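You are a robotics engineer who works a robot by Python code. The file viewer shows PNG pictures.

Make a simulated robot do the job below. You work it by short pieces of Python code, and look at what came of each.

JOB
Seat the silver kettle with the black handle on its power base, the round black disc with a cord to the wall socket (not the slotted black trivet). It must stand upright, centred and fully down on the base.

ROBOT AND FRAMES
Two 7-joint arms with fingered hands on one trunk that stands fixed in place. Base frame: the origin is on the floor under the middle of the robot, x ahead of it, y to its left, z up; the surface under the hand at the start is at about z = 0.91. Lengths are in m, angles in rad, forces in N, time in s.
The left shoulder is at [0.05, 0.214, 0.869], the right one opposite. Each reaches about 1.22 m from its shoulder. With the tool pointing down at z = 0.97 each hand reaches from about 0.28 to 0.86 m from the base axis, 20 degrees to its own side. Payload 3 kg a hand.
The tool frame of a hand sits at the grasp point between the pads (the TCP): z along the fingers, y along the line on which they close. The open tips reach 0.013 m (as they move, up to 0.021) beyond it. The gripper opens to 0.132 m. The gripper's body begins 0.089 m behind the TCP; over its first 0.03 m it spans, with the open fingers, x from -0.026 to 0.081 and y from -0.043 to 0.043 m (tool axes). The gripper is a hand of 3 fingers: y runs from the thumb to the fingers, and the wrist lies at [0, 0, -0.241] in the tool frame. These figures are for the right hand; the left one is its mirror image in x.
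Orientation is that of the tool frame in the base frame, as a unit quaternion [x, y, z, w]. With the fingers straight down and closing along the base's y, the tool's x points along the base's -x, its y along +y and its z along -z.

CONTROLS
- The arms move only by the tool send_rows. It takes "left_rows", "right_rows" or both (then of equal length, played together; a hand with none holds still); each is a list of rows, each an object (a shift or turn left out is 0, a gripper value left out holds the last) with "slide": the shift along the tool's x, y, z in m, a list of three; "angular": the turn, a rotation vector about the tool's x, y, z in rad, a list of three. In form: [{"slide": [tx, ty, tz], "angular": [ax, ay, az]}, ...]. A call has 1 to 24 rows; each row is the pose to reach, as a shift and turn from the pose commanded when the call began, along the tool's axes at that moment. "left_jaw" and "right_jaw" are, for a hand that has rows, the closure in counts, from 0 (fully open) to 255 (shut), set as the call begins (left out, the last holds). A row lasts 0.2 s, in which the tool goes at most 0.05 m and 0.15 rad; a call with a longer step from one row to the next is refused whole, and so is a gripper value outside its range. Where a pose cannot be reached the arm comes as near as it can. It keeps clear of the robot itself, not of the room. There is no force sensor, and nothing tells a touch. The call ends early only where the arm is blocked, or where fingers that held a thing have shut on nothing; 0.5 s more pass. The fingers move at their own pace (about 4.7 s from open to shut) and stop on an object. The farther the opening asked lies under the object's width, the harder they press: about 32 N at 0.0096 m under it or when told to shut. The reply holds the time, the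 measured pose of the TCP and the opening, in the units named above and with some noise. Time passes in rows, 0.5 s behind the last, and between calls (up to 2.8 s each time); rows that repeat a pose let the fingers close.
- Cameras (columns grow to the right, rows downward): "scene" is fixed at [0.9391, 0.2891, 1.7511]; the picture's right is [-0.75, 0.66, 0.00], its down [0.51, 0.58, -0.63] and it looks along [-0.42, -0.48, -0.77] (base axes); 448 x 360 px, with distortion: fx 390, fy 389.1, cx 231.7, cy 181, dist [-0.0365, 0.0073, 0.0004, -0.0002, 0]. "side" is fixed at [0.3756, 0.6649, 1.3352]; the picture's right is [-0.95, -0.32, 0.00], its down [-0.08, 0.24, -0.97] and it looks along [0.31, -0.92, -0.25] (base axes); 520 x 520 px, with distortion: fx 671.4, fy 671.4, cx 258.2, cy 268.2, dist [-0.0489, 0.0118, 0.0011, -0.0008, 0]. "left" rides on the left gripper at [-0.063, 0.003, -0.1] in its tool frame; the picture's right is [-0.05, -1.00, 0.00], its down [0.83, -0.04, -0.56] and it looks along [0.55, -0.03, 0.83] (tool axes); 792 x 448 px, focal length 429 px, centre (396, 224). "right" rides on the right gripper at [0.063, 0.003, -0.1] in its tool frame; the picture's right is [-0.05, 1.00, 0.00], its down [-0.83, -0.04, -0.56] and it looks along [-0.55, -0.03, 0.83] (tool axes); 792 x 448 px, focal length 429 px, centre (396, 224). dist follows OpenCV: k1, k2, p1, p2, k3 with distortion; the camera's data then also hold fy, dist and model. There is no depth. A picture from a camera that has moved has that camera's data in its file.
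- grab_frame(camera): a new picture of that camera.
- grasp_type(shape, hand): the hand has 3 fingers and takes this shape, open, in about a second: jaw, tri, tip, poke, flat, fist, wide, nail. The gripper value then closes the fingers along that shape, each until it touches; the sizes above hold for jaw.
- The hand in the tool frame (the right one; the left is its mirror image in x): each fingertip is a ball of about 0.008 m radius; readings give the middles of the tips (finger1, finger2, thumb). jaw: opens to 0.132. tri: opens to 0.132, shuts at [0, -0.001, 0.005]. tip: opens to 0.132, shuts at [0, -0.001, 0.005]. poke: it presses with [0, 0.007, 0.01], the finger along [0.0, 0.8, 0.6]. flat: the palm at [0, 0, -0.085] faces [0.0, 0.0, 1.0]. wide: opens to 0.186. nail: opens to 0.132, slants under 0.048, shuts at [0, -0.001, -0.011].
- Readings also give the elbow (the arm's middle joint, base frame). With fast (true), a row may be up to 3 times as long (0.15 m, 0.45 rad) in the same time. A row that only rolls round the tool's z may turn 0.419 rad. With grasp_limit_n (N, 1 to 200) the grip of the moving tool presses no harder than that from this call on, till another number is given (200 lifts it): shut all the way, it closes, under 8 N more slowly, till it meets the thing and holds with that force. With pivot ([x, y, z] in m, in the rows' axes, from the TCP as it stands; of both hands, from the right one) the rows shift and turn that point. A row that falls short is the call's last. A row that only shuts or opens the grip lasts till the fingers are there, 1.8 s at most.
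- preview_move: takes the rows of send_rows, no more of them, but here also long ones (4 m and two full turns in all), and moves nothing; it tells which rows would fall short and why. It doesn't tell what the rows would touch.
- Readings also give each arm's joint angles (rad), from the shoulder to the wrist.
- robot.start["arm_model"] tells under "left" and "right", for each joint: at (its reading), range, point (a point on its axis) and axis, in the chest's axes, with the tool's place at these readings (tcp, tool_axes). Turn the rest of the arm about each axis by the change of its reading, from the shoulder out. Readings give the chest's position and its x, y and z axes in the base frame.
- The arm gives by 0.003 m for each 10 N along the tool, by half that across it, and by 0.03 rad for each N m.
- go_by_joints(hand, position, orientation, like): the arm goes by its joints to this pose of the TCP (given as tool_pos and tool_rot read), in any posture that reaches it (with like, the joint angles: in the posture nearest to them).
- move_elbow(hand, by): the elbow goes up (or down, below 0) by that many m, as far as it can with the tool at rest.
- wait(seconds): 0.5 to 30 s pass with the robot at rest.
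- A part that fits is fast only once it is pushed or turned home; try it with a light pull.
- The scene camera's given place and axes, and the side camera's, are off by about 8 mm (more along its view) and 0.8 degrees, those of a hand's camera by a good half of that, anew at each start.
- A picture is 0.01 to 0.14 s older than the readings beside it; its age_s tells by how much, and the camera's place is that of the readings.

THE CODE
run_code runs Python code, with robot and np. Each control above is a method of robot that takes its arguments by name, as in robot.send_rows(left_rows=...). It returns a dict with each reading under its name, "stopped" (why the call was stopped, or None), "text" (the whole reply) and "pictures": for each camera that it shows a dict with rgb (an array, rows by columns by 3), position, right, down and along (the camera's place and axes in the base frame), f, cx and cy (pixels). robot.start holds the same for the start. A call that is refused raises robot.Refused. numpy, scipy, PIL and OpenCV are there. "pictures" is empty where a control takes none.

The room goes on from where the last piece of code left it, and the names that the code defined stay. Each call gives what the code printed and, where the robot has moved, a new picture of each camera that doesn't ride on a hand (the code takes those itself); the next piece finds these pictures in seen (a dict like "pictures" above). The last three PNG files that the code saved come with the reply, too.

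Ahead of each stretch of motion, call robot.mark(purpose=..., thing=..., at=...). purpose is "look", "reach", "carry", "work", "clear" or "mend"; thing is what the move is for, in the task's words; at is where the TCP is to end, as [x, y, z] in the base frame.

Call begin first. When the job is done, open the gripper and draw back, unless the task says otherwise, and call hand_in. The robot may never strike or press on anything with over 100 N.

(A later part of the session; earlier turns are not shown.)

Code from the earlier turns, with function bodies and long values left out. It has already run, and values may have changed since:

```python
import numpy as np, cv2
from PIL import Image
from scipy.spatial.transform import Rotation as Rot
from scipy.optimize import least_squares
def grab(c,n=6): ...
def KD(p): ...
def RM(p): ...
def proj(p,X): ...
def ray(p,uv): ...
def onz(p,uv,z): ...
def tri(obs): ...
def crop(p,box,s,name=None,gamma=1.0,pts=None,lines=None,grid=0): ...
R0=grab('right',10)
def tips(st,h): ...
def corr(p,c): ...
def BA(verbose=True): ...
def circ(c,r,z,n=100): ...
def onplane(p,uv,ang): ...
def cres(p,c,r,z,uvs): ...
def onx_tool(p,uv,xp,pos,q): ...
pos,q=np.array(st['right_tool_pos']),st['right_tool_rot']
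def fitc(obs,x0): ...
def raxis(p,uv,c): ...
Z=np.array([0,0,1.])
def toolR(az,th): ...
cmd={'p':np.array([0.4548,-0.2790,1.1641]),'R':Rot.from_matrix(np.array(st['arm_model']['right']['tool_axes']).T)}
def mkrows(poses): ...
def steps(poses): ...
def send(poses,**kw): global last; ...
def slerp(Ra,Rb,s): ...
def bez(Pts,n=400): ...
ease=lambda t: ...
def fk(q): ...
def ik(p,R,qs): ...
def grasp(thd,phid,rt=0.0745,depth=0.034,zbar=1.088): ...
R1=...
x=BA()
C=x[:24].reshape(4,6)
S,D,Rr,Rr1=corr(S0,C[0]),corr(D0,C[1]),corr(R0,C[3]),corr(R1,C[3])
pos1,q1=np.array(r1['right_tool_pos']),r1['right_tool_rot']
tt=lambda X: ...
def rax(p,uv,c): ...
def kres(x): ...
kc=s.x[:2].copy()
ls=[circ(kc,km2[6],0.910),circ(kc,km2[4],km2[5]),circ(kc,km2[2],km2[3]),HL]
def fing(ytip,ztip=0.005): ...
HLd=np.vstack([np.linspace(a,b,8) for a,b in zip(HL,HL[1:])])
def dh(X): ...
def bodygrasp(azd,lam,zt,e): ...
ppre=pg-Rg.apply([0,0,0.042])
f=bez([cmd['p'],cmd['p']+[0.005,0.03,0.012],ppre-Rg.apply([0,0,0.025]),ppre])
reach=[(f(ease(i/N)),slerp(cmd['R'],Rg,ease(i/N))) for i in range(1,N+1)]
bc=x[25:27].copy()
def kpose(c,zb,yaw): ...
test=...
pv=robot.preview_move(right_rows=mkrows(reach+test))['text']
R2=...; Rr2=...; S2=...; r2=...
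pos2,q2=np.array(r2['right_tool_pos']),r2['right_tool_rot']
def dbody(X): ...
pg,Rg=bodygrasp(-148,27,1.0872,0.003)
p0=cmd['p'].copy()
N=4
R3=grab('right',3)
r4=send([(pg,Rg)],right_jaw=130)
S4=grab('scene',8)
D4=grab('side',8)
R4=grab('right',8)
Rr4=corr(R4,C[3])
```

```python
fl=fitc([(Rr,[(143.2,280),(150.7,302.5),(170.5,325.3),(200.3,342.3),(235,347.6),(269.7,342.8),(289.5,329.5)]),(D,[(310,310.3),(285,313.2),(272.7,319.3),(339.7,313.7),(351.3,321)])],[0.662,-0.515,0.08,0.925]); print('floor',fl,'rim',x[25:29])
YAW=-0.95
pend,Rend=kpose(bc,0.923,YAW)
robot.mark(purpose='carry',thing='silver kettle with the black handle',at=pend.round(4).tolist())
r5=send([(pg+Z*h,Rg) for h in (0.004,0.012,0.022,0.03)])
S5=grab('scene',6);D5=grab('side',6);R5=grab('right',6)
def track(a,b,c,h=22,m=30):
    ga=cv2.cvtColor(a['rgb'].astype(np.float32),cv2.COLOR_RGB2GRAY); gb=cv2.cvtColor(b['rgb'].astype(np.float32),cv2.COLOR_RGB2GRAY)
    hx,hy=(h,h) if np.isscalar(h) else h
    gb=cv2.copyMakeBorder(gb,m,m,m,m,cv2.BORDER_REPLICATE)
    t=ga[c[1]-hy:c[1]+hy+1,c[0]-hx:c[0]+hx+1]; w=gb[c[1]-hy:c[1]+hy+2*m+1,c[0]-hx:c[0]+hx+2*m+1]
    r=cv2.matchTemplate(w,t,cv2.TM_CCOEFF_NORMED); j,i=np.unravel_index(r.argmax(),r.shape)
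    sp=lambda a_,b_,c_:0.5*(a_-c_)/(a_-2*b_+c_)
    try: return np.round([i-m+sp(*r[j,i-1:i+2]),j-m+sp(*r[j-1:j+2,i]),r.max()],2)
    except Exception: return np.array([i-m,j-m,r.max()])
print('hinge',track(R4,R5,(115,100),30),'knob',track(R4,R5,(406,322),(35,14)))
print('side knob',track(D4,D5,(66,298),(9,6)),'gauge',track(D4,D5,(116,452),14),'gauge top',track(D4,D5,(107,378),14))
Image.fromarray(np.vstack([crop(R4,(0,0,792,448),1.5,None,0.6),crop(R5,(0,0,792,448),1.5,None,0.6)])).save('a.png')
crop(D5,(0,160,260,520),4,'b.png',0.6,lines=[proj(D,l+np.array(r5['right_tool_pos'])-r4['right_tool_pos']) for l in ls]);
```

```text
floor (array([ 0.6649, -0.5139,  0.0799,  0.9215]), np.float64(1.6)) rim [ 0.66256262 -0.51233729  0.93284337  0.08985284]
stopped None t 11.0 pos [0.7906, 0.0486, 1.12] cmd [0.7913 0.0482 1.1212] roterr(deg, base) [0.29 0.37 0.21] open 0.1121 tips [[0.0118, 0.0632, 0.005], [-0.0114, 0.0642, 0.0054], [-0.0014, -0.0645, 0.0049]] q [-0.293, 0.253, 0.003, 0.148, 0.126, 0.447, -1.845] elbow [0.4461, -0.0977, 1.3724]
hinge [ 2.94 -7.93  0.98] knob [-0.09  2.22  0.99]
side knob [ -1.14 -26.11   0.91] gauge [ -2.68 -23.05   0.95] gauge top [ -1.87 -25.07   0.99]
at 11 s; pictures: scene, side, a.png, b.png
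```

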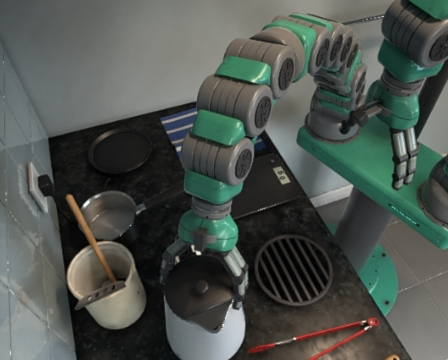

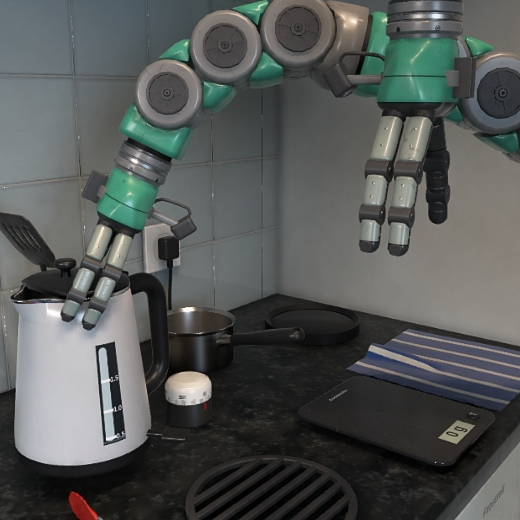

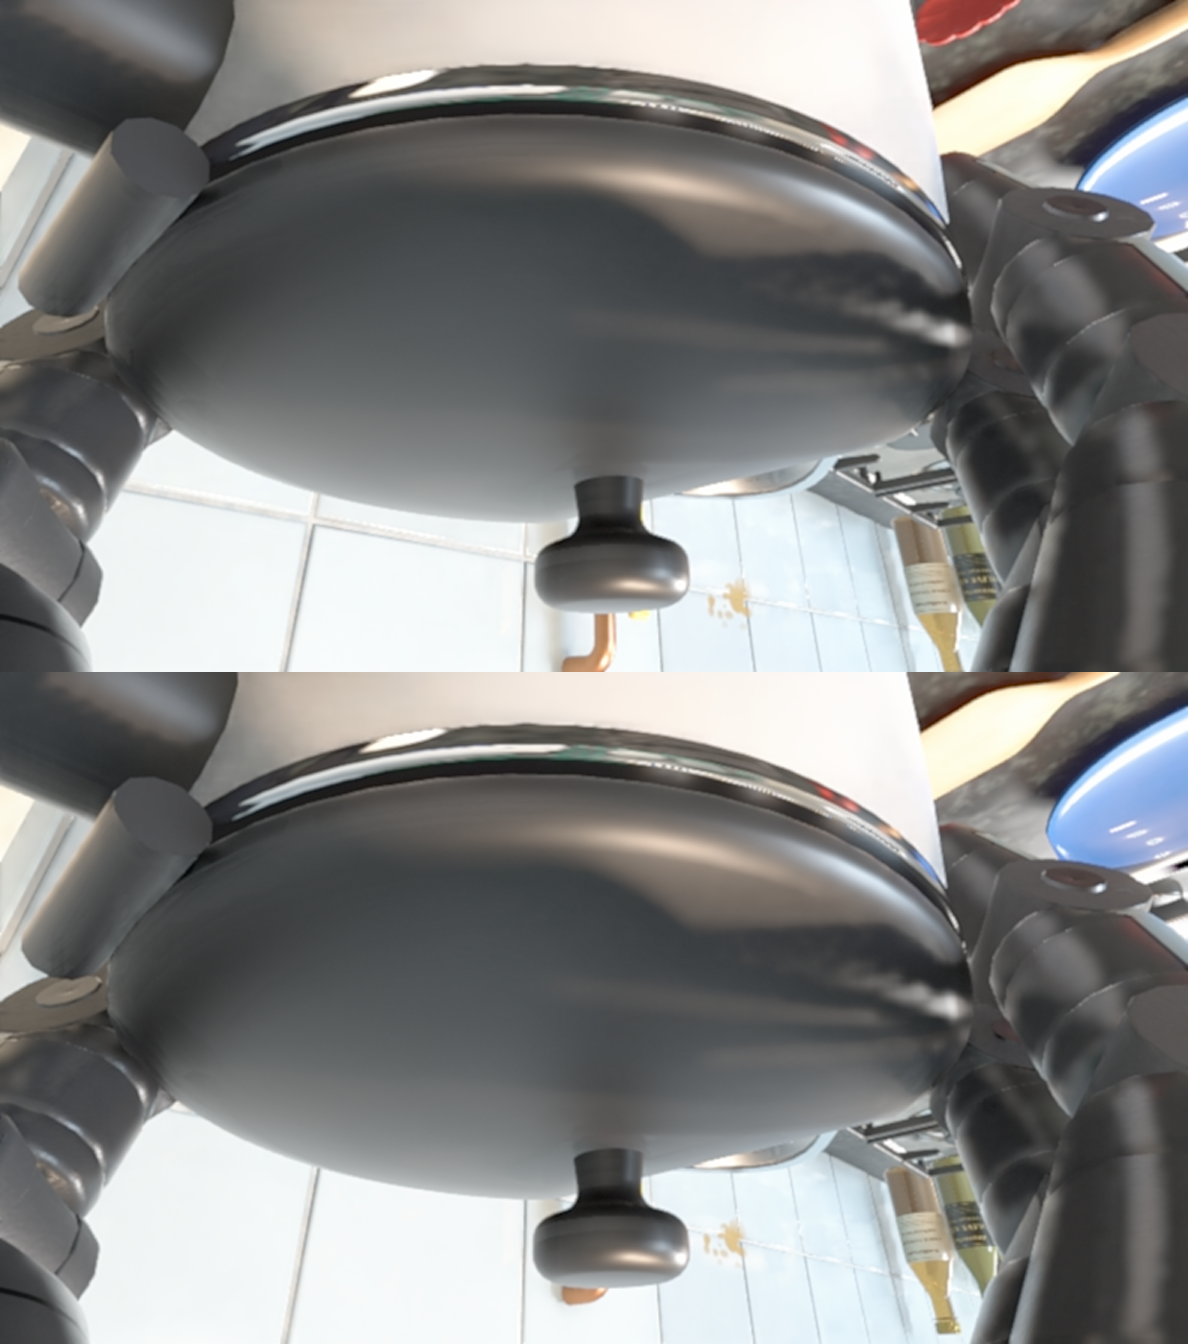

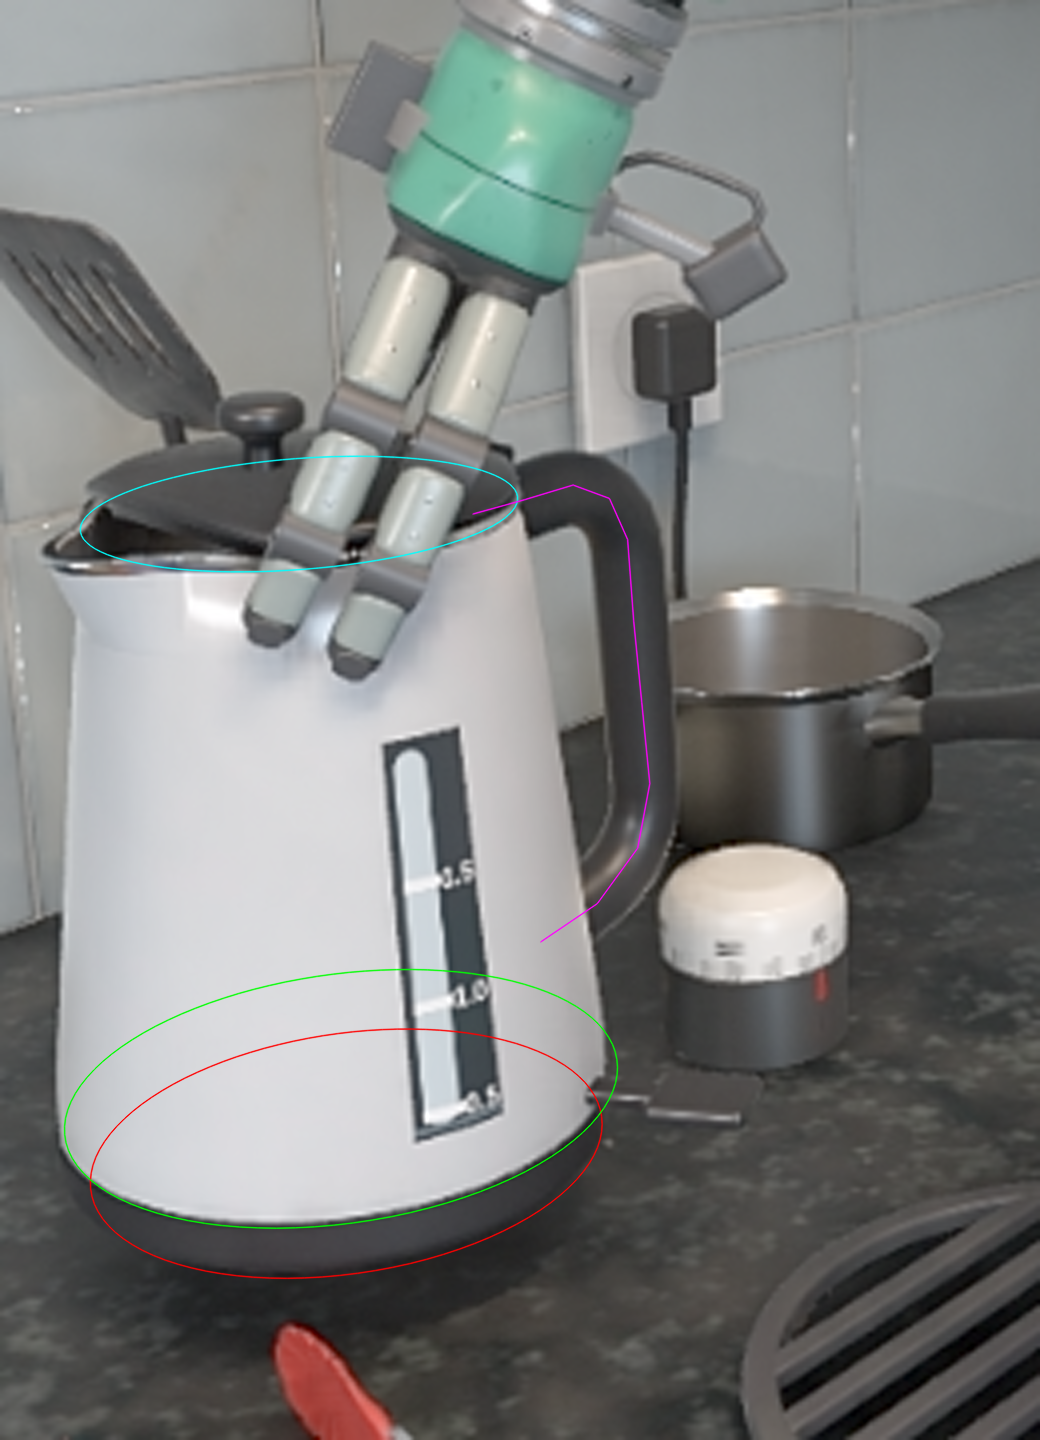

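```python
from scipy.spatial import cKDTree
YAW=np.radians(-52)
kp=[circ([0,0],r_,z_,40) for r_,z_ in[(0.02,0),(0.05,0),(0.077,0),(0.08,0.02),(0.075,0.06),(0.07,0.1),(0.066,0.14),(0.06,0.2)]]
hl=HLd-np.r_[kc,0.91]; kp+=[hl+d for d in 0.012*np.r_[np.eye(3),-np.eye(3)]]
kp+=[np.array([[0.6708,0.0407,0.932],[0.6747,0.0182,0.932],[0.824,0.125,1.105]])-np.r_[kc,0.91]]
kp=np.vstack(kp)
obs={'timer':(np.vstack([circ([0.7305,-0.0986],r_,z_,30) for r_ in(0.01,0.03) for z_ in(0.93,0.95,0.975)]),0),
'panh':(np.linspace([0.75,-0.277,0.975],[0.607,-0.226,1.003],30),0.014),
'pan':(np.vstack([circ([0.8136,-0.298],0.074,z_,60) for z_ in(0.94,0.96,0.982)]),0),
'crock':(np.vstack([circ([0.9008,-0.1265],0.066,z_,60) for z_ in np.linspace(0.92,1.072,10)]),0),
'spoon':(np.linspace([0.90,-0.16,1.04],[0.877,-0.242,1.166],20),0.008),
'spat':(np.linspace([0.895,-0.0575,1.12],[0.892,0.003,1.203],20),0.005),
'rim':(circ(bc,0.09,0.933,80),0)}
f=bez([np.r_[kc,0.94],np.r_[kc+[-0.05,0.0],1.09],np.array([0.66,-0.05,1.05]),np.array([0.665,-0.42,1.07]),np.r_[bc,1.09],np.r_[bc,0.953]])
N=24
def trap(t,a=0.3):
    v=1/(1-a)
    return v*t*t/(2*a) if t<a else (1-v*(1-t)**2/(2*a) if t>1-a else v*(t-a/2))
carry=[]
for i in range(1,N+1):
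    s_=trap(i/N); c=f(s_); yw=YAW*ease(np.clip((s_-0.03)/0.85,0,1)); carry.append(kpose(c[:2],c[2],yw))
    X=c+Rot.from_rotvec(Z*yw).apply(kp); tr=cKDTree(X)
    print(np.round(c,3),round(np.degrees(yw)),{k:float(round(tr.query(o)[0].min()-r_,3)) for k,(o,r_) in obs.items() if tr.query(o)[0].min()-r_<0.07},'wall',round(((X[:,:2]-[0.797,-0.726])@[0.342,0.94]).min(),3))
print(steps(carry)); print(robot.preview_move(right_rows=mkrows(carry))['text'])
```

```text
[0.795 0.051 0.943] 0 {'timer': 0.017, 'crock': 0.062, 'spat': 0.063} wall 0.592
[0.792 0.051 0.951] 0 {'timer': 0.022, 'crock': 0.062, 'spat': 0.062} wall 0.591
[0.786 0.049 0.965] 0 {'timer': 0.032, 'crock': 0.064, 'spat': 0.06} wall 0.588
[0.777 0.046 0.983] 0 {'timer': 0.043, 'crock': 0.066, 'spat': 0.061} wall 0.581
[0.764 0.036 1.004] -1 {'timer': 0.043, 'crock': 0.066, 'spat': 0.067} wall 0.568
[0.748 0.016 1.024] -3 {'timer': 0.049, 'crock': 0.064} wall 0.544
[ 0.731 -0.014  1.038] -6 {'timer': 0.063, 'crock': 0.057} wall 0.509
[ 0.717 -0.053  1.048] -9 {'crock': 0.053} wall 0.469
[ 0.705 -0.093  1.054] -14 {'crock': 0.053} wall 0.429
[ 0.696 -0.134  1.058] -19 {'panh': 0.059, 'crock': 0.06} wall 0.39
[ 0.688 -0.176  1.06 ] -25 {'panh': 0.046} wall 0.353
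[ 0.682 -0.218  1.062] -30 {'panh': 0.045} wall 0.317
[ 0.677 -0.26   1.063] -35 {'panh': 0.046} wall 0.282
[ 0.672 -0.302  1.062] -40 {'panh': 0.049} wall 0.248
[ 0.669 -0.344  1.061] -45 {'panh': 0.058} wall 0.214
[ 0.667 -0.386  1.058] -48 {} wall 0.18
[ 0.665 -0.428  1.051] -51 {} wall 0.144
[ 0.664 -0.465  1.04 ] -52 {} wall 0.112
[ 0.663 -0.491  1.022] -52 {} wall 0.087
[ 0.663 -0.505  0.999] -52 {'rim': 0.067} wall 0.074
[ 0.663 -0.511  0.979] -52 {'rim': 0.048} wall 0.069
[ 0.663 -0.512  0.965] -52 {'rim': 0.034} wall 0.067
[ 0.663 -0.512  0.956] -52 {'rim': 0.026} wall 0.067
[ 0.663 -0.512  0.953] -52 {'rim': 0.024} wall 0.067
(np.float64(0.042082899787716385), 0.09505472107496152)
every row is in reach
right fingertips at the last pose, as now bent (base frame): [[0.672, -0.448, 1.124], [0.692, -0.455, 1.135], [0.638, -0.572, 1.13]]
at 11 s; pictures: scene, side
```

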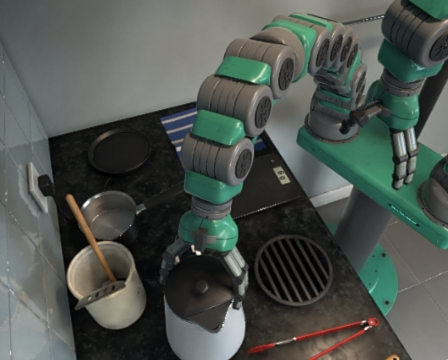

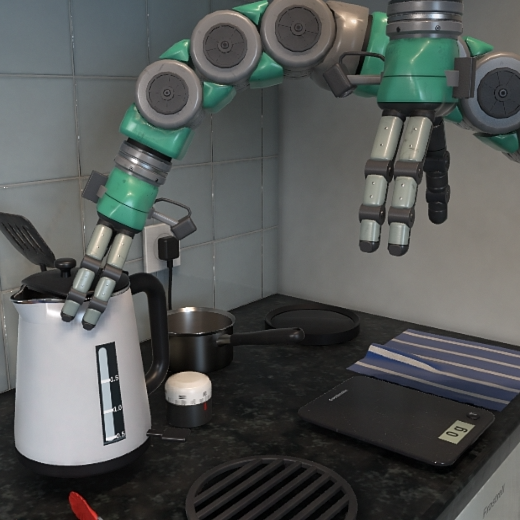

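```python
robot.mark(purpose='carry',thing='silver kettle with the black handle',at=kpose(bc,0.922,YAW)[0].round(4).tolist())
r6=send(carry)
S6=grab('scene',12);D6=grab('side',12);R6=grab('right',6)
print('hinge',track(R5,R6,(118,92),30),'knob',track(R5,R6,(406,324),(35,14)))
def toolpose_from_cam(p,pref=R4,rref=r4):
    Rt=Rot.from_quat(rref['right_tool_rot']); dR=Rot.from_matrix(RM(p).T@RM(pref))
    return p['position']+dR.apply(np.array(rref['right_tool_pos'])-pref['position']),dR
p6,dR=toolpose_from_cam(R6)
mv=lambda X:p6+dR.apply(X-np.array(r4['right_tool_pos']))
print(p6,np.degrees(dR.as_rotvec()),'bottom',mv(np.r_[kc,0.91]))
lr=circ(bc,x[28],x[27])
crop(D6,(250,190,410,355),8,'a.png',0.55,grid=10)
crop(S6,(60,70,190,190),10,'b.png',0.55,grid=10)
a=crop(D6,(250,190,410,355),5,None,0.55,lines=[proj(D,mv(l)) for l in ls]+[proj(D,lr)])
b=crop(S6,(50,35,200,200),5,None,0.55,lines=[proj(S,mv(l)) for l in ls]+[proj(S,lr)])
Image.fromarray(np.hstack([a,b])).save('c.png')
```

```text
stopped None t 16.3 pos [0.6583, -0.5102, 1.1327] cmd [ 0.6578 -0.5106  1.1342] roterr(deg, base) [0.54 0.13 0.1 ] open 0.1114 tips [[0.012, 0.0619, 0.0058], [-0.0116, 0.0631, 0.0063], [-0.0001, -0.0662, 0.0049]] q [0.291, 0.127, 0.136, 0.295, -0.222, 0.367, -1.621] elbow [0.3084, -0.3727, 1.4284]
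hinge [-4.15 -1.23  0.88] knob [-2.89  0.05  0.95]
[ 0.65763101 -0.50915196  1.13506606] [  0.69748394   0.25377268 -51.81019331] bottom [ 0.66264572 -0.51022831  0.95214479]
at 16 s; pictures: scene, side, a.png, b.png, c.png
```

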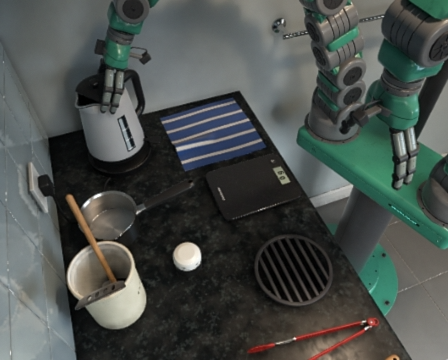

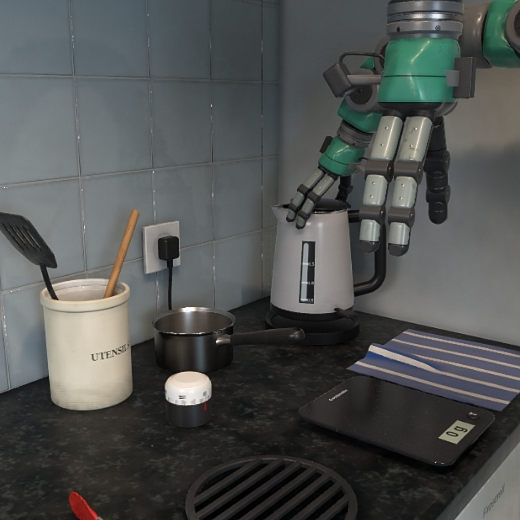

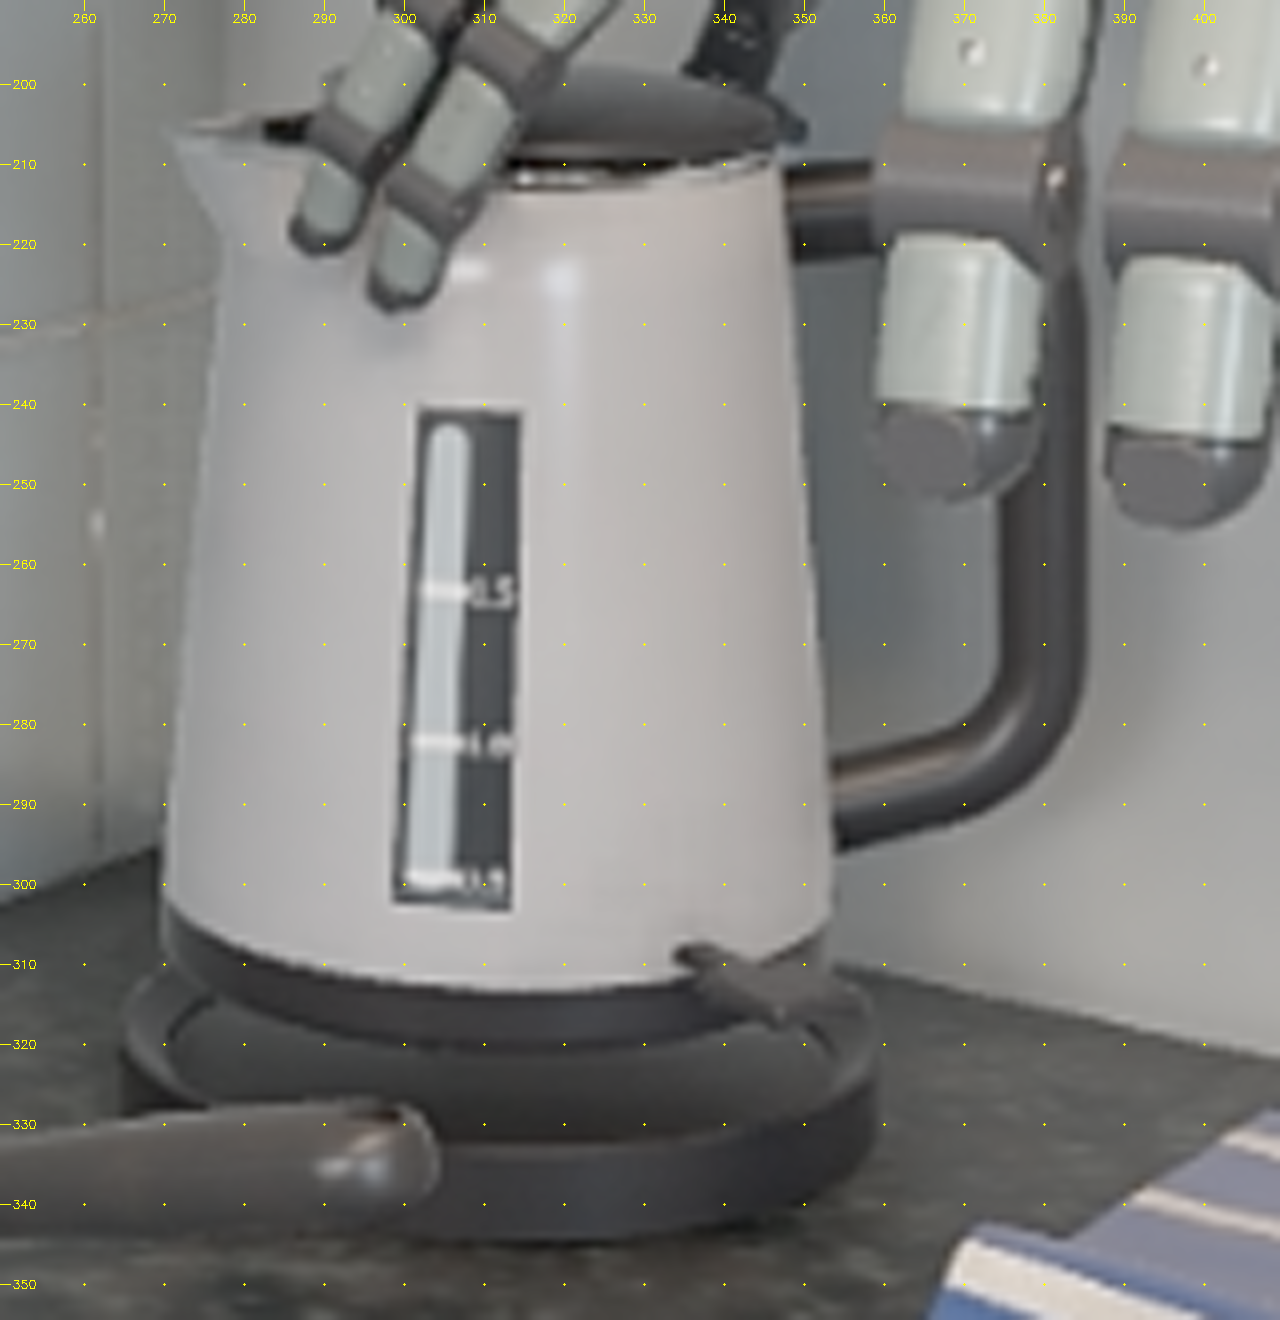

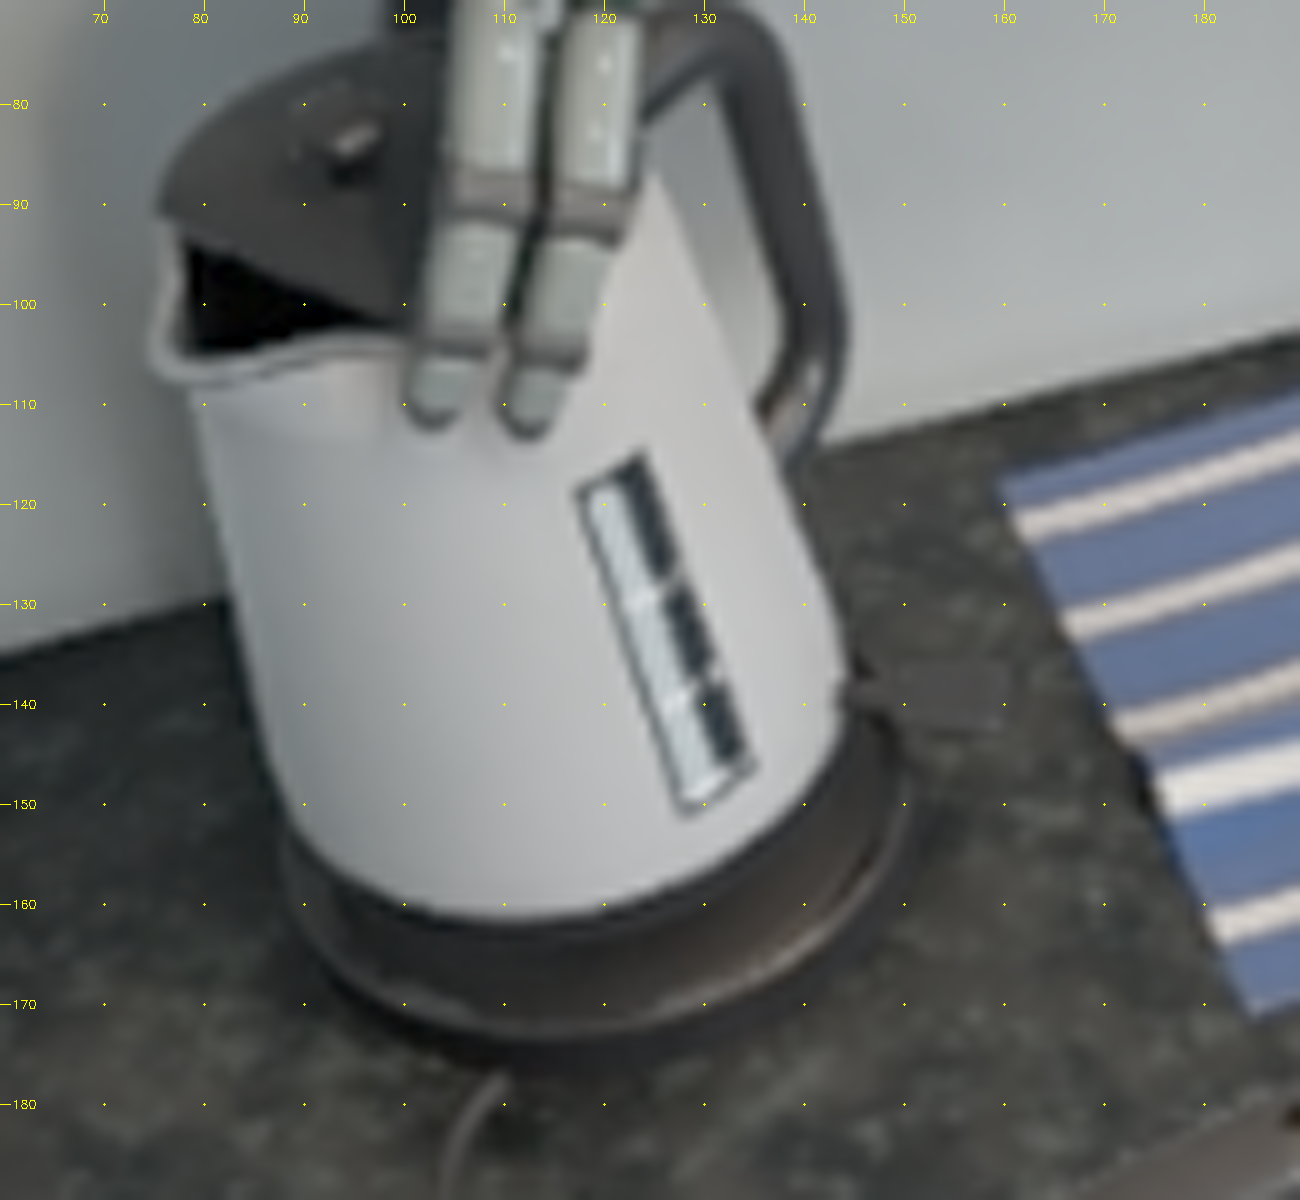

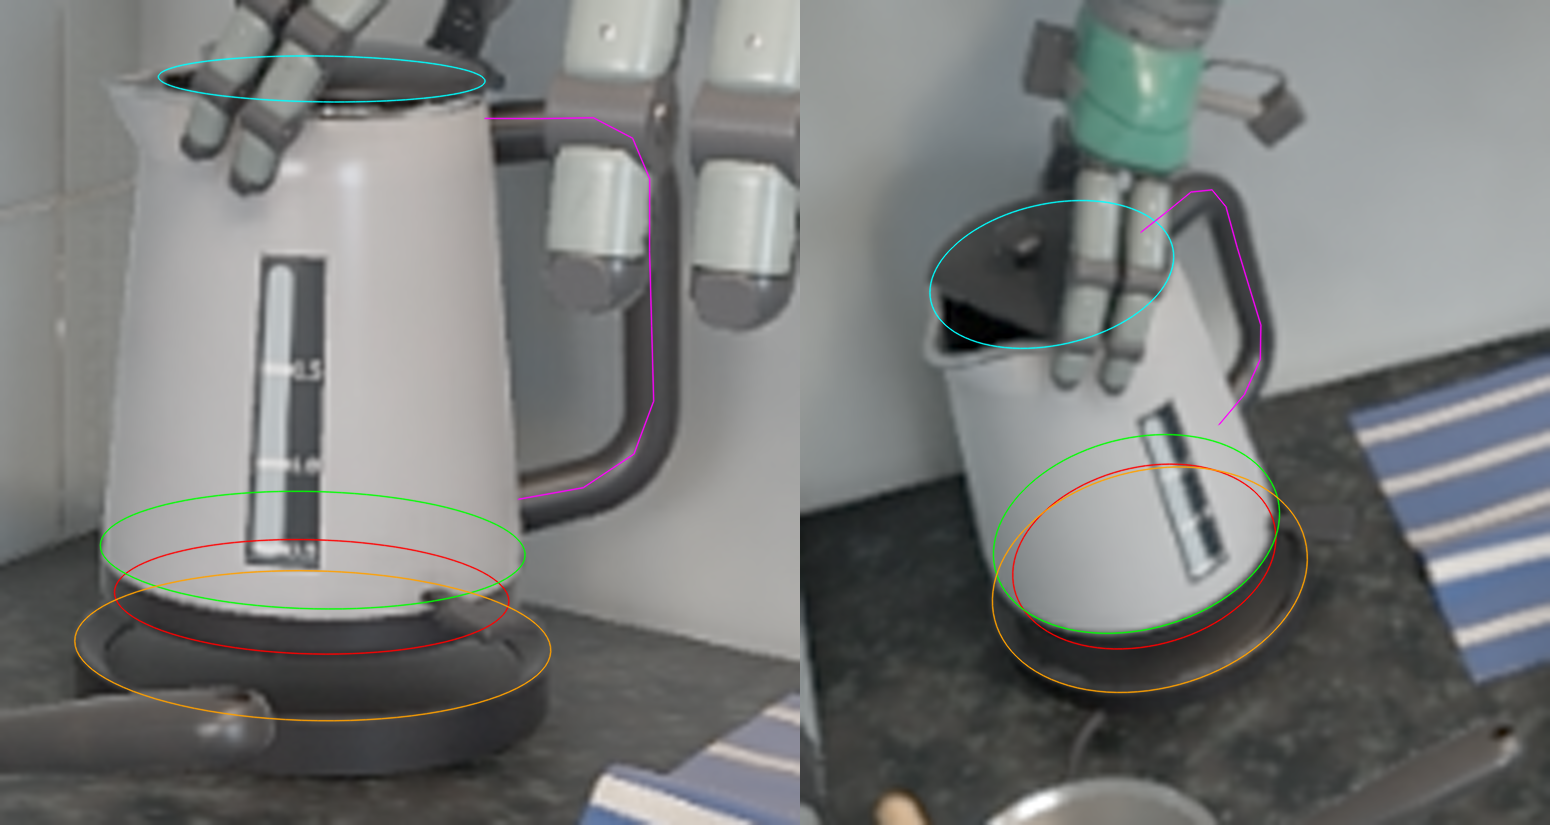

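```python
from scipy.ndimage import map_coordinates, gaussian_filter1d
def gray(p): return (p['rgb'].mean(2)/255.)
def edge(p,uv,n,w=2.5,mode='abs',lin=1.0):
    g=gray(p)**lin; ts=np.arange(-w,w+1e-6,0.05); n=np.array(n,float); n/=np.linalg.norm(n); tg=np.array([-n[1],n[0]])
    v=np.mean([map_coordinates(g,(uv+k*tg+ts[:,None]*n)[:,::-1].T,order=3,mode='nearest') for k in(-1,-0.5,0,0.5,1)],0)
    d=np.gradient(v)
    if mode=='min': j=v.argmin()
    elif mode=='max': j=v.argmax()
    elif mode=='fall': j=d.argmin()
    elif mode=='rise': j=d.argmax()
    else: j=np.abs(d).argmax()
    return uv+ts[j]*n,abs(ts[j])<w-0.1
def kframe(y): return y[:3],Rot.from_rotvec([y[3],y[4],0])
def ring(y,r,h,n=720):
    o,R=kframe(y); return o+R.apply(circ([0,0],r,h,n))
def sdist(cc,uv):
    j=np.argmin(np.linalg.norm(cc[:-1]-uv,axis=1)); t=cc[j+1]-cc[j]; t/=np.linalg.norm(t); d=uv-cc[j]; return t[0]*d[1]-t[1]*d[0]
def sil(p,y,sh,side,hs):
    o,R=kframe(y); c=R.inv().apply(p['position']-o); r0,sl=sh
    rho=np.hypot(c[0],c[1]); a=np.arctan2(c[1],c[0])+side*np.arccos((r0-sl*c[2])/rho)
    hs=np.array(hs); rr=r0-sl*hs
    return proj(p,o+R.apply(np.c_[rr*np.cos(a),rr*np.sin(a),hs]))
def arcpts(p,y,r,h,a0,a1,n,mode,w=3):
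    o,R=kframe(y); c=R.inv().apply(p['position']-o); ac=np.arctan2(c[1],c[0]); out=[]
    for a in ac+np.radians(np.linspace(a0,a1,n)):
        P_=lambda a,r:proj(p,o+R.apply([r*np.cos(a),r*np.sin(a),h]))[0]
        uv=P_(a,r); t=P_(a+0.01,r)-uv; nn=np.array([t[1],-t[0]]); nn*=np.sign(nn@(P_(a,r*1.01)-uv))
        if not(3<uv[0]<p['rgb'].shape[1]-3 and uv[1]<p['rgb'].shape[0]-3): continue
        e,ok=edge(p,uv,nn,w,mode)
        if ok: out.append(e)
    return out
def silpts(p,y,sh,side,h0,h1,n,w=2.5):
    L=sil(p,y,sh,side,np.linspace(h0,h1,n)); t=L[-1]-L[0]; out=[]
    for uv in L:
        e,ok=edge(p,uv,[t[1],-t[0]],w)
        if ok: out.append(e)
    return out
sh0=[0.0624+0.1143*0.17,0.1143]
S6c,D6c=corr(S6,C[0]),corr(D6,C[1])
yA=np.r_[kc,0.91,0,0]; yB=np.array([0.6632,-0.511,0.949,0,0])
def kobs(Sv,Dv,y,first=False):
    O=[]
    if first:
        O+=[(Sv,'s',-1,silpts(Sv,y,sh0,-1,0.03,0.15,10)),(Sv,'s',1,silpts(Sv,y,sh0,1,0.03,0.12,10)),(Dv,'s',-1,silpts(Dv,y,sh0,-1,0.03,0.10,10)),(Dv,'s',1,silpts(Dv,y,sh0,1,0.085,0.14,10))]
        O+=[(Sv,'b',0,arcpts(Sv,y,0.0795,0.0184,-100,100,30,'fall')),(Dv,'b',0,arcpts(Dv,y,0.0795,0.0184,-75,60,20,'fall'))]
    else:
        O+=[(Sv,'s',-1,silpts(Sv,y,sh0,-1,0.03,0.15,14)),(Sv,'s',1,silpts(Sv,y,sh0,1,0.025,0.055,6)+silpts(Sv,y,sh0,1,0.10,0.16,8)),(Dv,'s',-1,silpts(Dv,y,sh0,-1,0.03,0.16,16)),(Dv,'s',1,silpts(Dv,y,sh0,1,0.06,0.16,16))]
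        O+=[(Sv,'b',0,arcpts(Sv,y,0.0795,0.0184,-80,60,20,'fall')),(Dv,'b',0,arcpts(Dv,y,0.0795,0.0184,-70,25,16,'fall')+arcpts(Dv,y,0.0795,0.0184,60,72,3,'fall'))]
    return O
def kr(O,y,shp):
    r=[]
    for p,k,side,pts in O:
        cc=sil(p,y,shp[:2],side,[0,0.2]) if k=='s' else proj(p,ring(y,shp[2],shp[3],360))
        r+=[sdist(cc,uv) for uv in pts]
    return r
OA=kobs(S,D,yA,True); OB=kobs(S6c,D6c,yB)
s=least_squares(lambda v:kr(OA,np.r_[v[:2],0.91,0,0],v[7:])+kr(OB,v[2:7],v[7:]),np.r_[kc,yB,sh0,0.0795,0.0184],x_scale=0.01,loss='soft_l1',f_scale=0.3)
v=s.x; shp=v[7:]; yB=v[2:7]; print('start',v[:2].round(4),'now',yB[:3].round(4),np.degrees(yB[3:]).round(2),'shape',shp.round(4),'rms',s.fun.std().round(2))
# base, in the same cameras
yb=np.r_[bc,0.91,0,0]
B={'Ddark':(D,arcpts(D,yb,0.080,0.0135,115,245,18,'min',2.0)),'Rdark':(Rr,arcpts(Rr,yb,0.080,0.0135,110,250,24,'min',3.5)),
'Sdark':(S,arcpts(S,yb,0.080,0.0135,110,185,10,'min',1.5)),
'Rtop':(Rr,arcpts(Rr,yb,0.0895,0.0228,-110,110,30,'max',2.5)),
'Stop':(S,arcpts(S,yb,0.0895,0.0228,-70,80,20,'max',1.6)),
'Sout':(S,arcpts(S,yb,0.0905,0.0228,-70,50,20,'fall',1.6)),
'Dout':(D,arcpts(D,yb,0.0905,0.0228,15,70,10,'fall',2))}
for k,(p,pts) in B.items():
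    for z in ([0.9225,0.9245] if 'dark' in k else [0.9328]):
        s_=least_squares(lambda w:cres(p,w[:2],w[2],z,pts),[*bc,0.085],loss='soft_l1',f_scale=0.3,x_scale=0.01); print(k,len(pts),z,s_.x.round(4),s_.fun.std().round(2))
a=crop(D,(255,285,375,355),7,None,0.5,pts=B['Ddark'][1]+B['Dout'][1]); b=crop(S,(78,118,162,184),10,None,0.5,pts=B['Sdark'][1]+B['Stop'][1]+B['Sout'][1])
Image.fromarray(np.vstack([a,b])).save('a.png')
crop(Rr,(110,200,340,380),5,'b.png',0.6,pts=B['Rdark'][1]+B['Rtop'][1])
a=crop(D6c,(255,195,375,345),6,None,0.55,pts=sum([o[3] for o in OB if o[0] is D6c],[])); b=crop(S6c,(70,85,160,185),9,None,0.55,pts=sum([o[3] for o in OB if o[0] is S6c],[]))
Image.fromarray(np.hstack([a,b])).save('c.png')
```

```text
start [0.7961 0.0511] now [ 0.6642 -0.5167  0.9499] [-2.02 -0.2 ] shape [0.0817 0.109  0.0785 0.0187] rms 0.31
Ddark 18 0.9225 [ 0.6651 -0.5229  0.0793] 0.2
Ddark 18 0.9245 [ 0.6637 -0.5171  0.0789] 0.2
Rdark 24 0.9225 [ 0.6634 -0.514   0.0804] 0.21
Rdark 24 0.9245 [ 0.6619 -0.5125  0.0799] 0.21
Sdark 10 0.9225 [ 0.6606 -0.5131  0.081 ] 0.2
Sdark 10 0.9245 [ 0.6614 -0.511   0.081 ] 0.2
Rtop 30 0.9328 [ 0.662  -0.5127  0.0893] 0.18
Stop 18 0.9328 [ 0.6611 -0.5117  0.0868] 0.16
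Sout 20 0.9328 [ 0.6623 -0.5114  0.09  ] 0.12
Dout 10 0.9328 [ 0.6571 -0.5079  0.0849] 0.12
at 16 s; pictures: a.png, b.png, c.png
```

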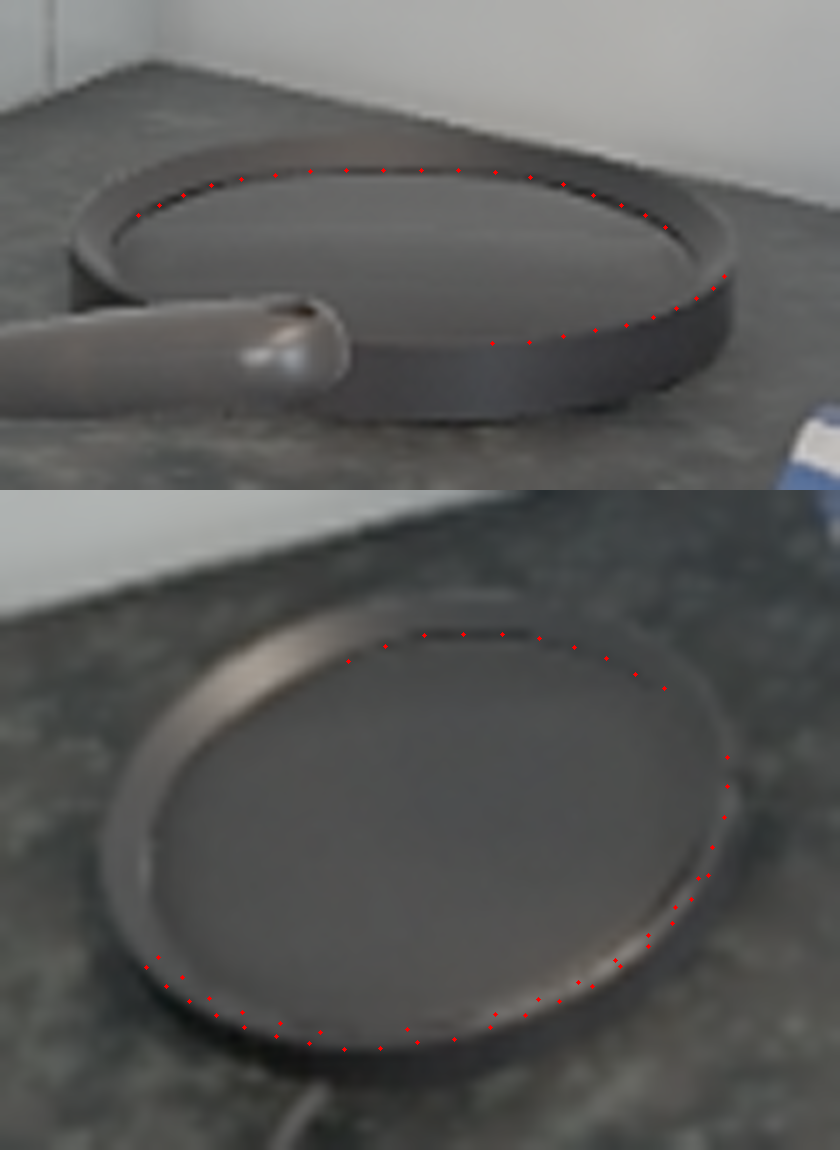

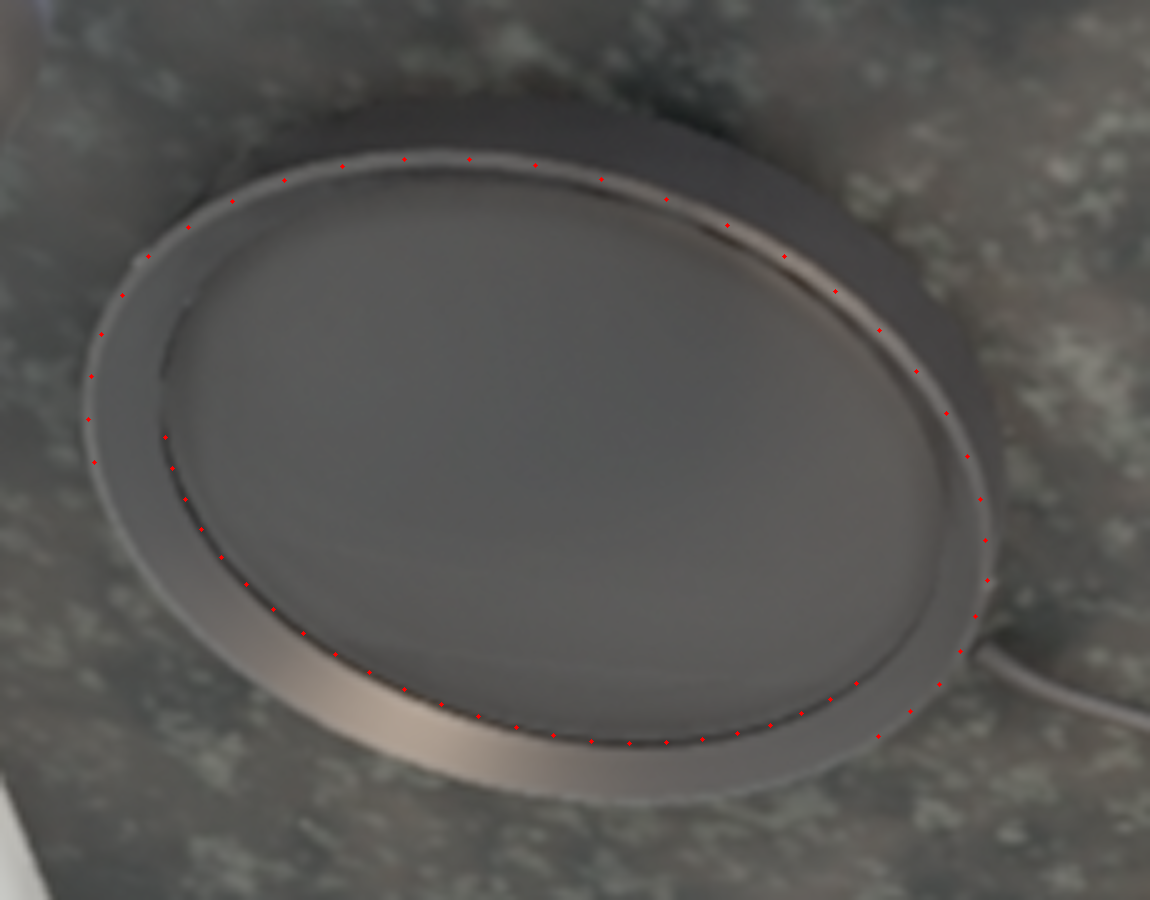

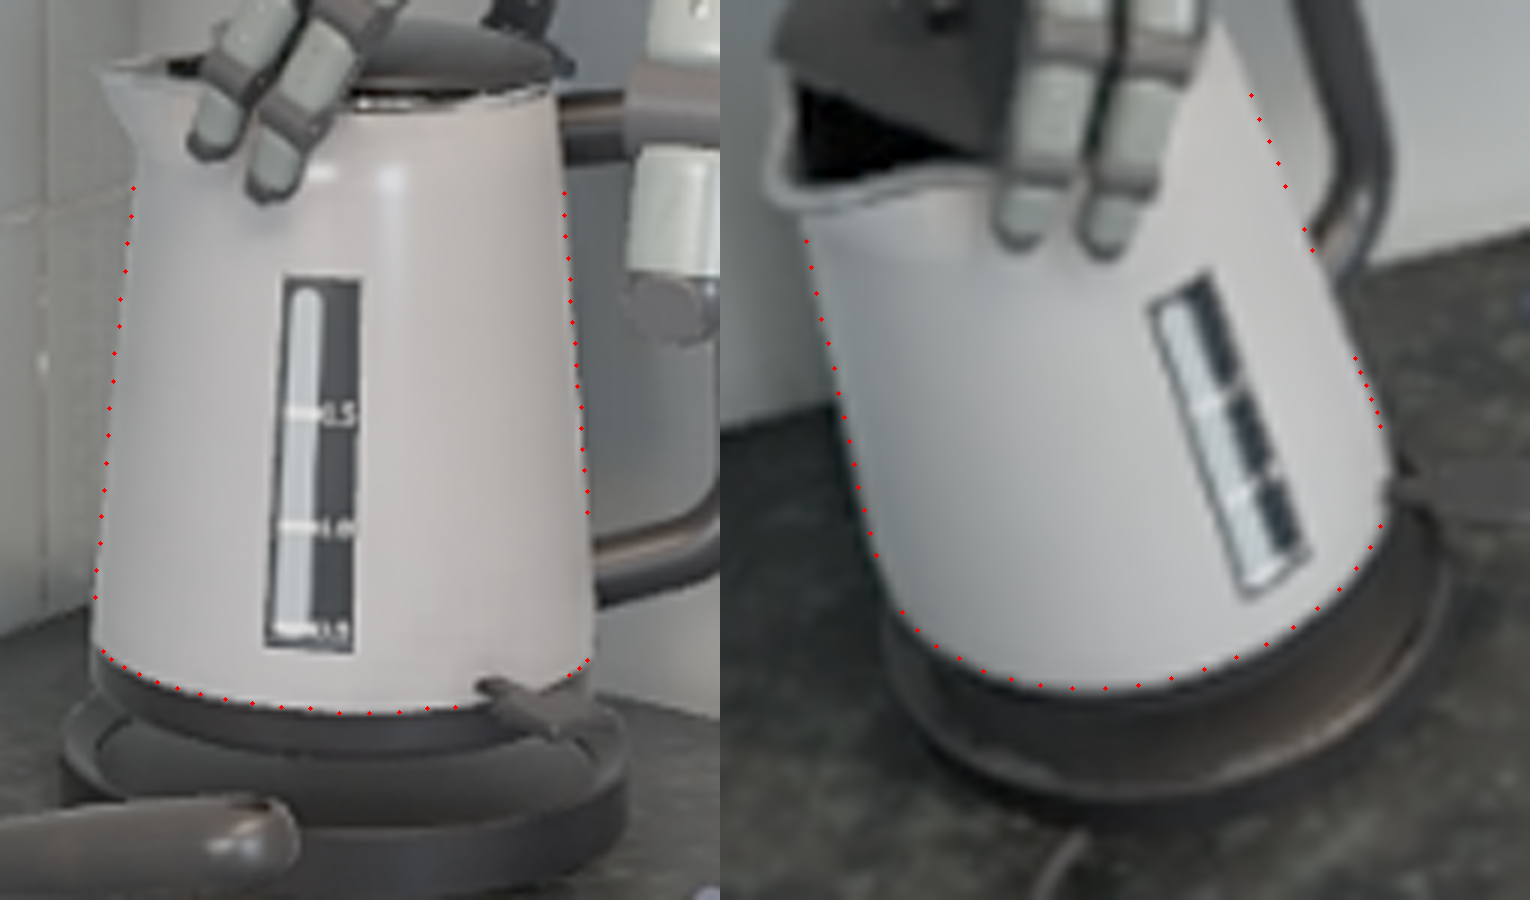

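```python
Rr6=corr(R6,C[3]); yA=np.r_[v[:2],0.91,0,0]
def wobs(p,off):
    O={}
    O['rim']=[edge(p,np.array(uv,float)+off,n,7,'fall')[0] for uv,n in [((140,88),(0.4,1)),((160,79),(0.4,1)),((185,69),(0.3,1)),((210,61),(0.25,1)),((235,54),(0.2,1)),((310,44),(0,1)),((340,43),(0,1)),((370,43),(0,1)),((400,45),(-0.1,1)),((430,49),(-0.15,1)),((460,55),(-0.2,1)),((490,63),(-0.3,1)),((520,73),(-0.4,1)),((550,86),(-0.5,1)),((580,102),(-0.6,1)),((605,120),(-0.9,1))]]
    O['sil']=[edge(p,np.array(uv,float)+[off[0],0],(1,-0.16),7,'fall')[0] for uv in [(611,5),(612,12),(613,19),(624,88),(626,100),(628,112),(630,124),(631,134)]]
    return O
W4=wobs(Rr4,np.array([0,0])); W5=wobs(R5,np.array([0,-8])); W6=wobs(Rr6,np.array([-2,-8]))
Image.fromarray(np.vstack([crop(R4,(0,0,792,448),1.5,None,0.6,pts=W4['rim']+W4['sil']),crop(R6,(0,0,792,448),1.5,None,0.6,pts=W6['rim']+W6['sil'])])).save('a.png')
kn4=np.array([407.,380]); hg4=np.array([107.,105])
def kb(p):
    l=edge(p,np.array([356.,383]),(1,0),8,'fall')[0][0]; r=edge(p,np.array([458.,383]),(1,0),8,'rise')[0][0]; b=edge(p,np.array([395.,407]),(0,1),7,'rise')[0][1]
    return np.array([(l+r)/2,b-27]),r-l
print(kb(R4),kb(R5),kb(R6),track(R4,R6,(107,100),(36,26)))
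def at_near(p,uv,X): d=ray(p,uv)[0]; return p['position']+d*((X-p['position'])@d)
Xk=at_near(Rr4,kb(R4)[0],np.array([0.7995,0.0629,1.1336])); Xh=at_near(Rr4,hg4,np.array([0.7608,-0.0022,1.1109]))
s4=least_squares(lambda w:cres(Rr4,w[:2],0.0595,w[2],W4['rim']),[*kc,1.104],loss='soft_l1',f_scale=0.4,x_scale=0.01); print(s4.x,s4.fun.round(1))
rimc=circ(s4.x[:2],0.0595,s4.x[2],720)
Xs=[]
for uv in (W4['sil'][1],W4['sil'][-2]):
    d=ray(Rr4,uv)[0]; ts=np.linspace(0.03,0.4,2000); X=Rr4['position']+ts[:,None]*d; Xs.append(X[np.argmin(np.linalg.norm(X[:,:2]-kc,axis=1)-(0.0624+0.1143*(1.08-X[:,2])))])
Xs=np.array(Xs)
for nm,Rv,Wv,Rraw in(('lift',corr(R5,C[3]),W5,R5),('now',Rr6,W6,R6)):
    hg=hg4+track(R4,Rraw,(107,100),(36,26))[:2]; kn=kb(Rraw)[0]
    def wr(w):
        M=lambda X:w[:3]+(Rot.from_rotvec([w[3],w[4],0])*Rot.from_rotvec(Z*w[5])).apply(X-yA[:3])
        cc=proj(Rv,M(rimc)); L=proj(Rv,M(Xs))
        return np.r_[np.array([sdist(cc,uv) for uv in Wv['rim']])-s4.fun,[sdist(L,uv) for uv in (Wv['sil'][1],Wv['sil'][-2])],2*(proj(Rv,M(Xk))[0]-kn),proj(Rv,M(Xh))[0]-hg]
    s_=least_squares(wr,np.r_[yB,YAW] if nm=='now' else np.r_[kc,0.937,0,0,0],loss='soft_l1',f_scale=0.5,x_scale=0.01); print(nm,s_.x[:3].round(4),np.degrees(s_.x[3:]).round(2),s_.fun.round(1))
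wB=s_.x
```

```text
(array([403.95, 381.25]), np.float64(110.89999999999998)) (array([407.05, 373.  ]), np.float64(104.5)) (array([403.925, 382.45 ]), np.float64(104.24999999999994)) [-1.31 -9.13  0.89]
[0.79604463 0.05138402 1.10248438] [-0.1  0.   0.1  0.  -0.2  0.4 -0.2 -0.  -0.3  0.1  0.1  0.  -0.2  0.1
 -0.  -0. ]
lift [0.7951 0.0538 0.9372] [0.73 0.41 0.93] [ 0.7  0.4  0.   0.   0.2 -0.1  0.  -0.1 -0.1  0.  -0.  -0.   0.  -0.5
 -0.1 -0.3  0.5 -0.8 -5.6  0.1 -0.1  0. ]
now [ 0.6741 -0.5088  0.9523] [  1.16  -3.15 -49.39] [ 2.8  1.8  0.6 -4.1 -0.1 -0.4 -0.3  0.   0.5  0.4  0.2  0.3  0.5 -0.4
 -0.3 -1.2 -7.4  7.5 -0.3 -0.1 -0.5 -3.2]
at 16 s; pictures: a.png
```

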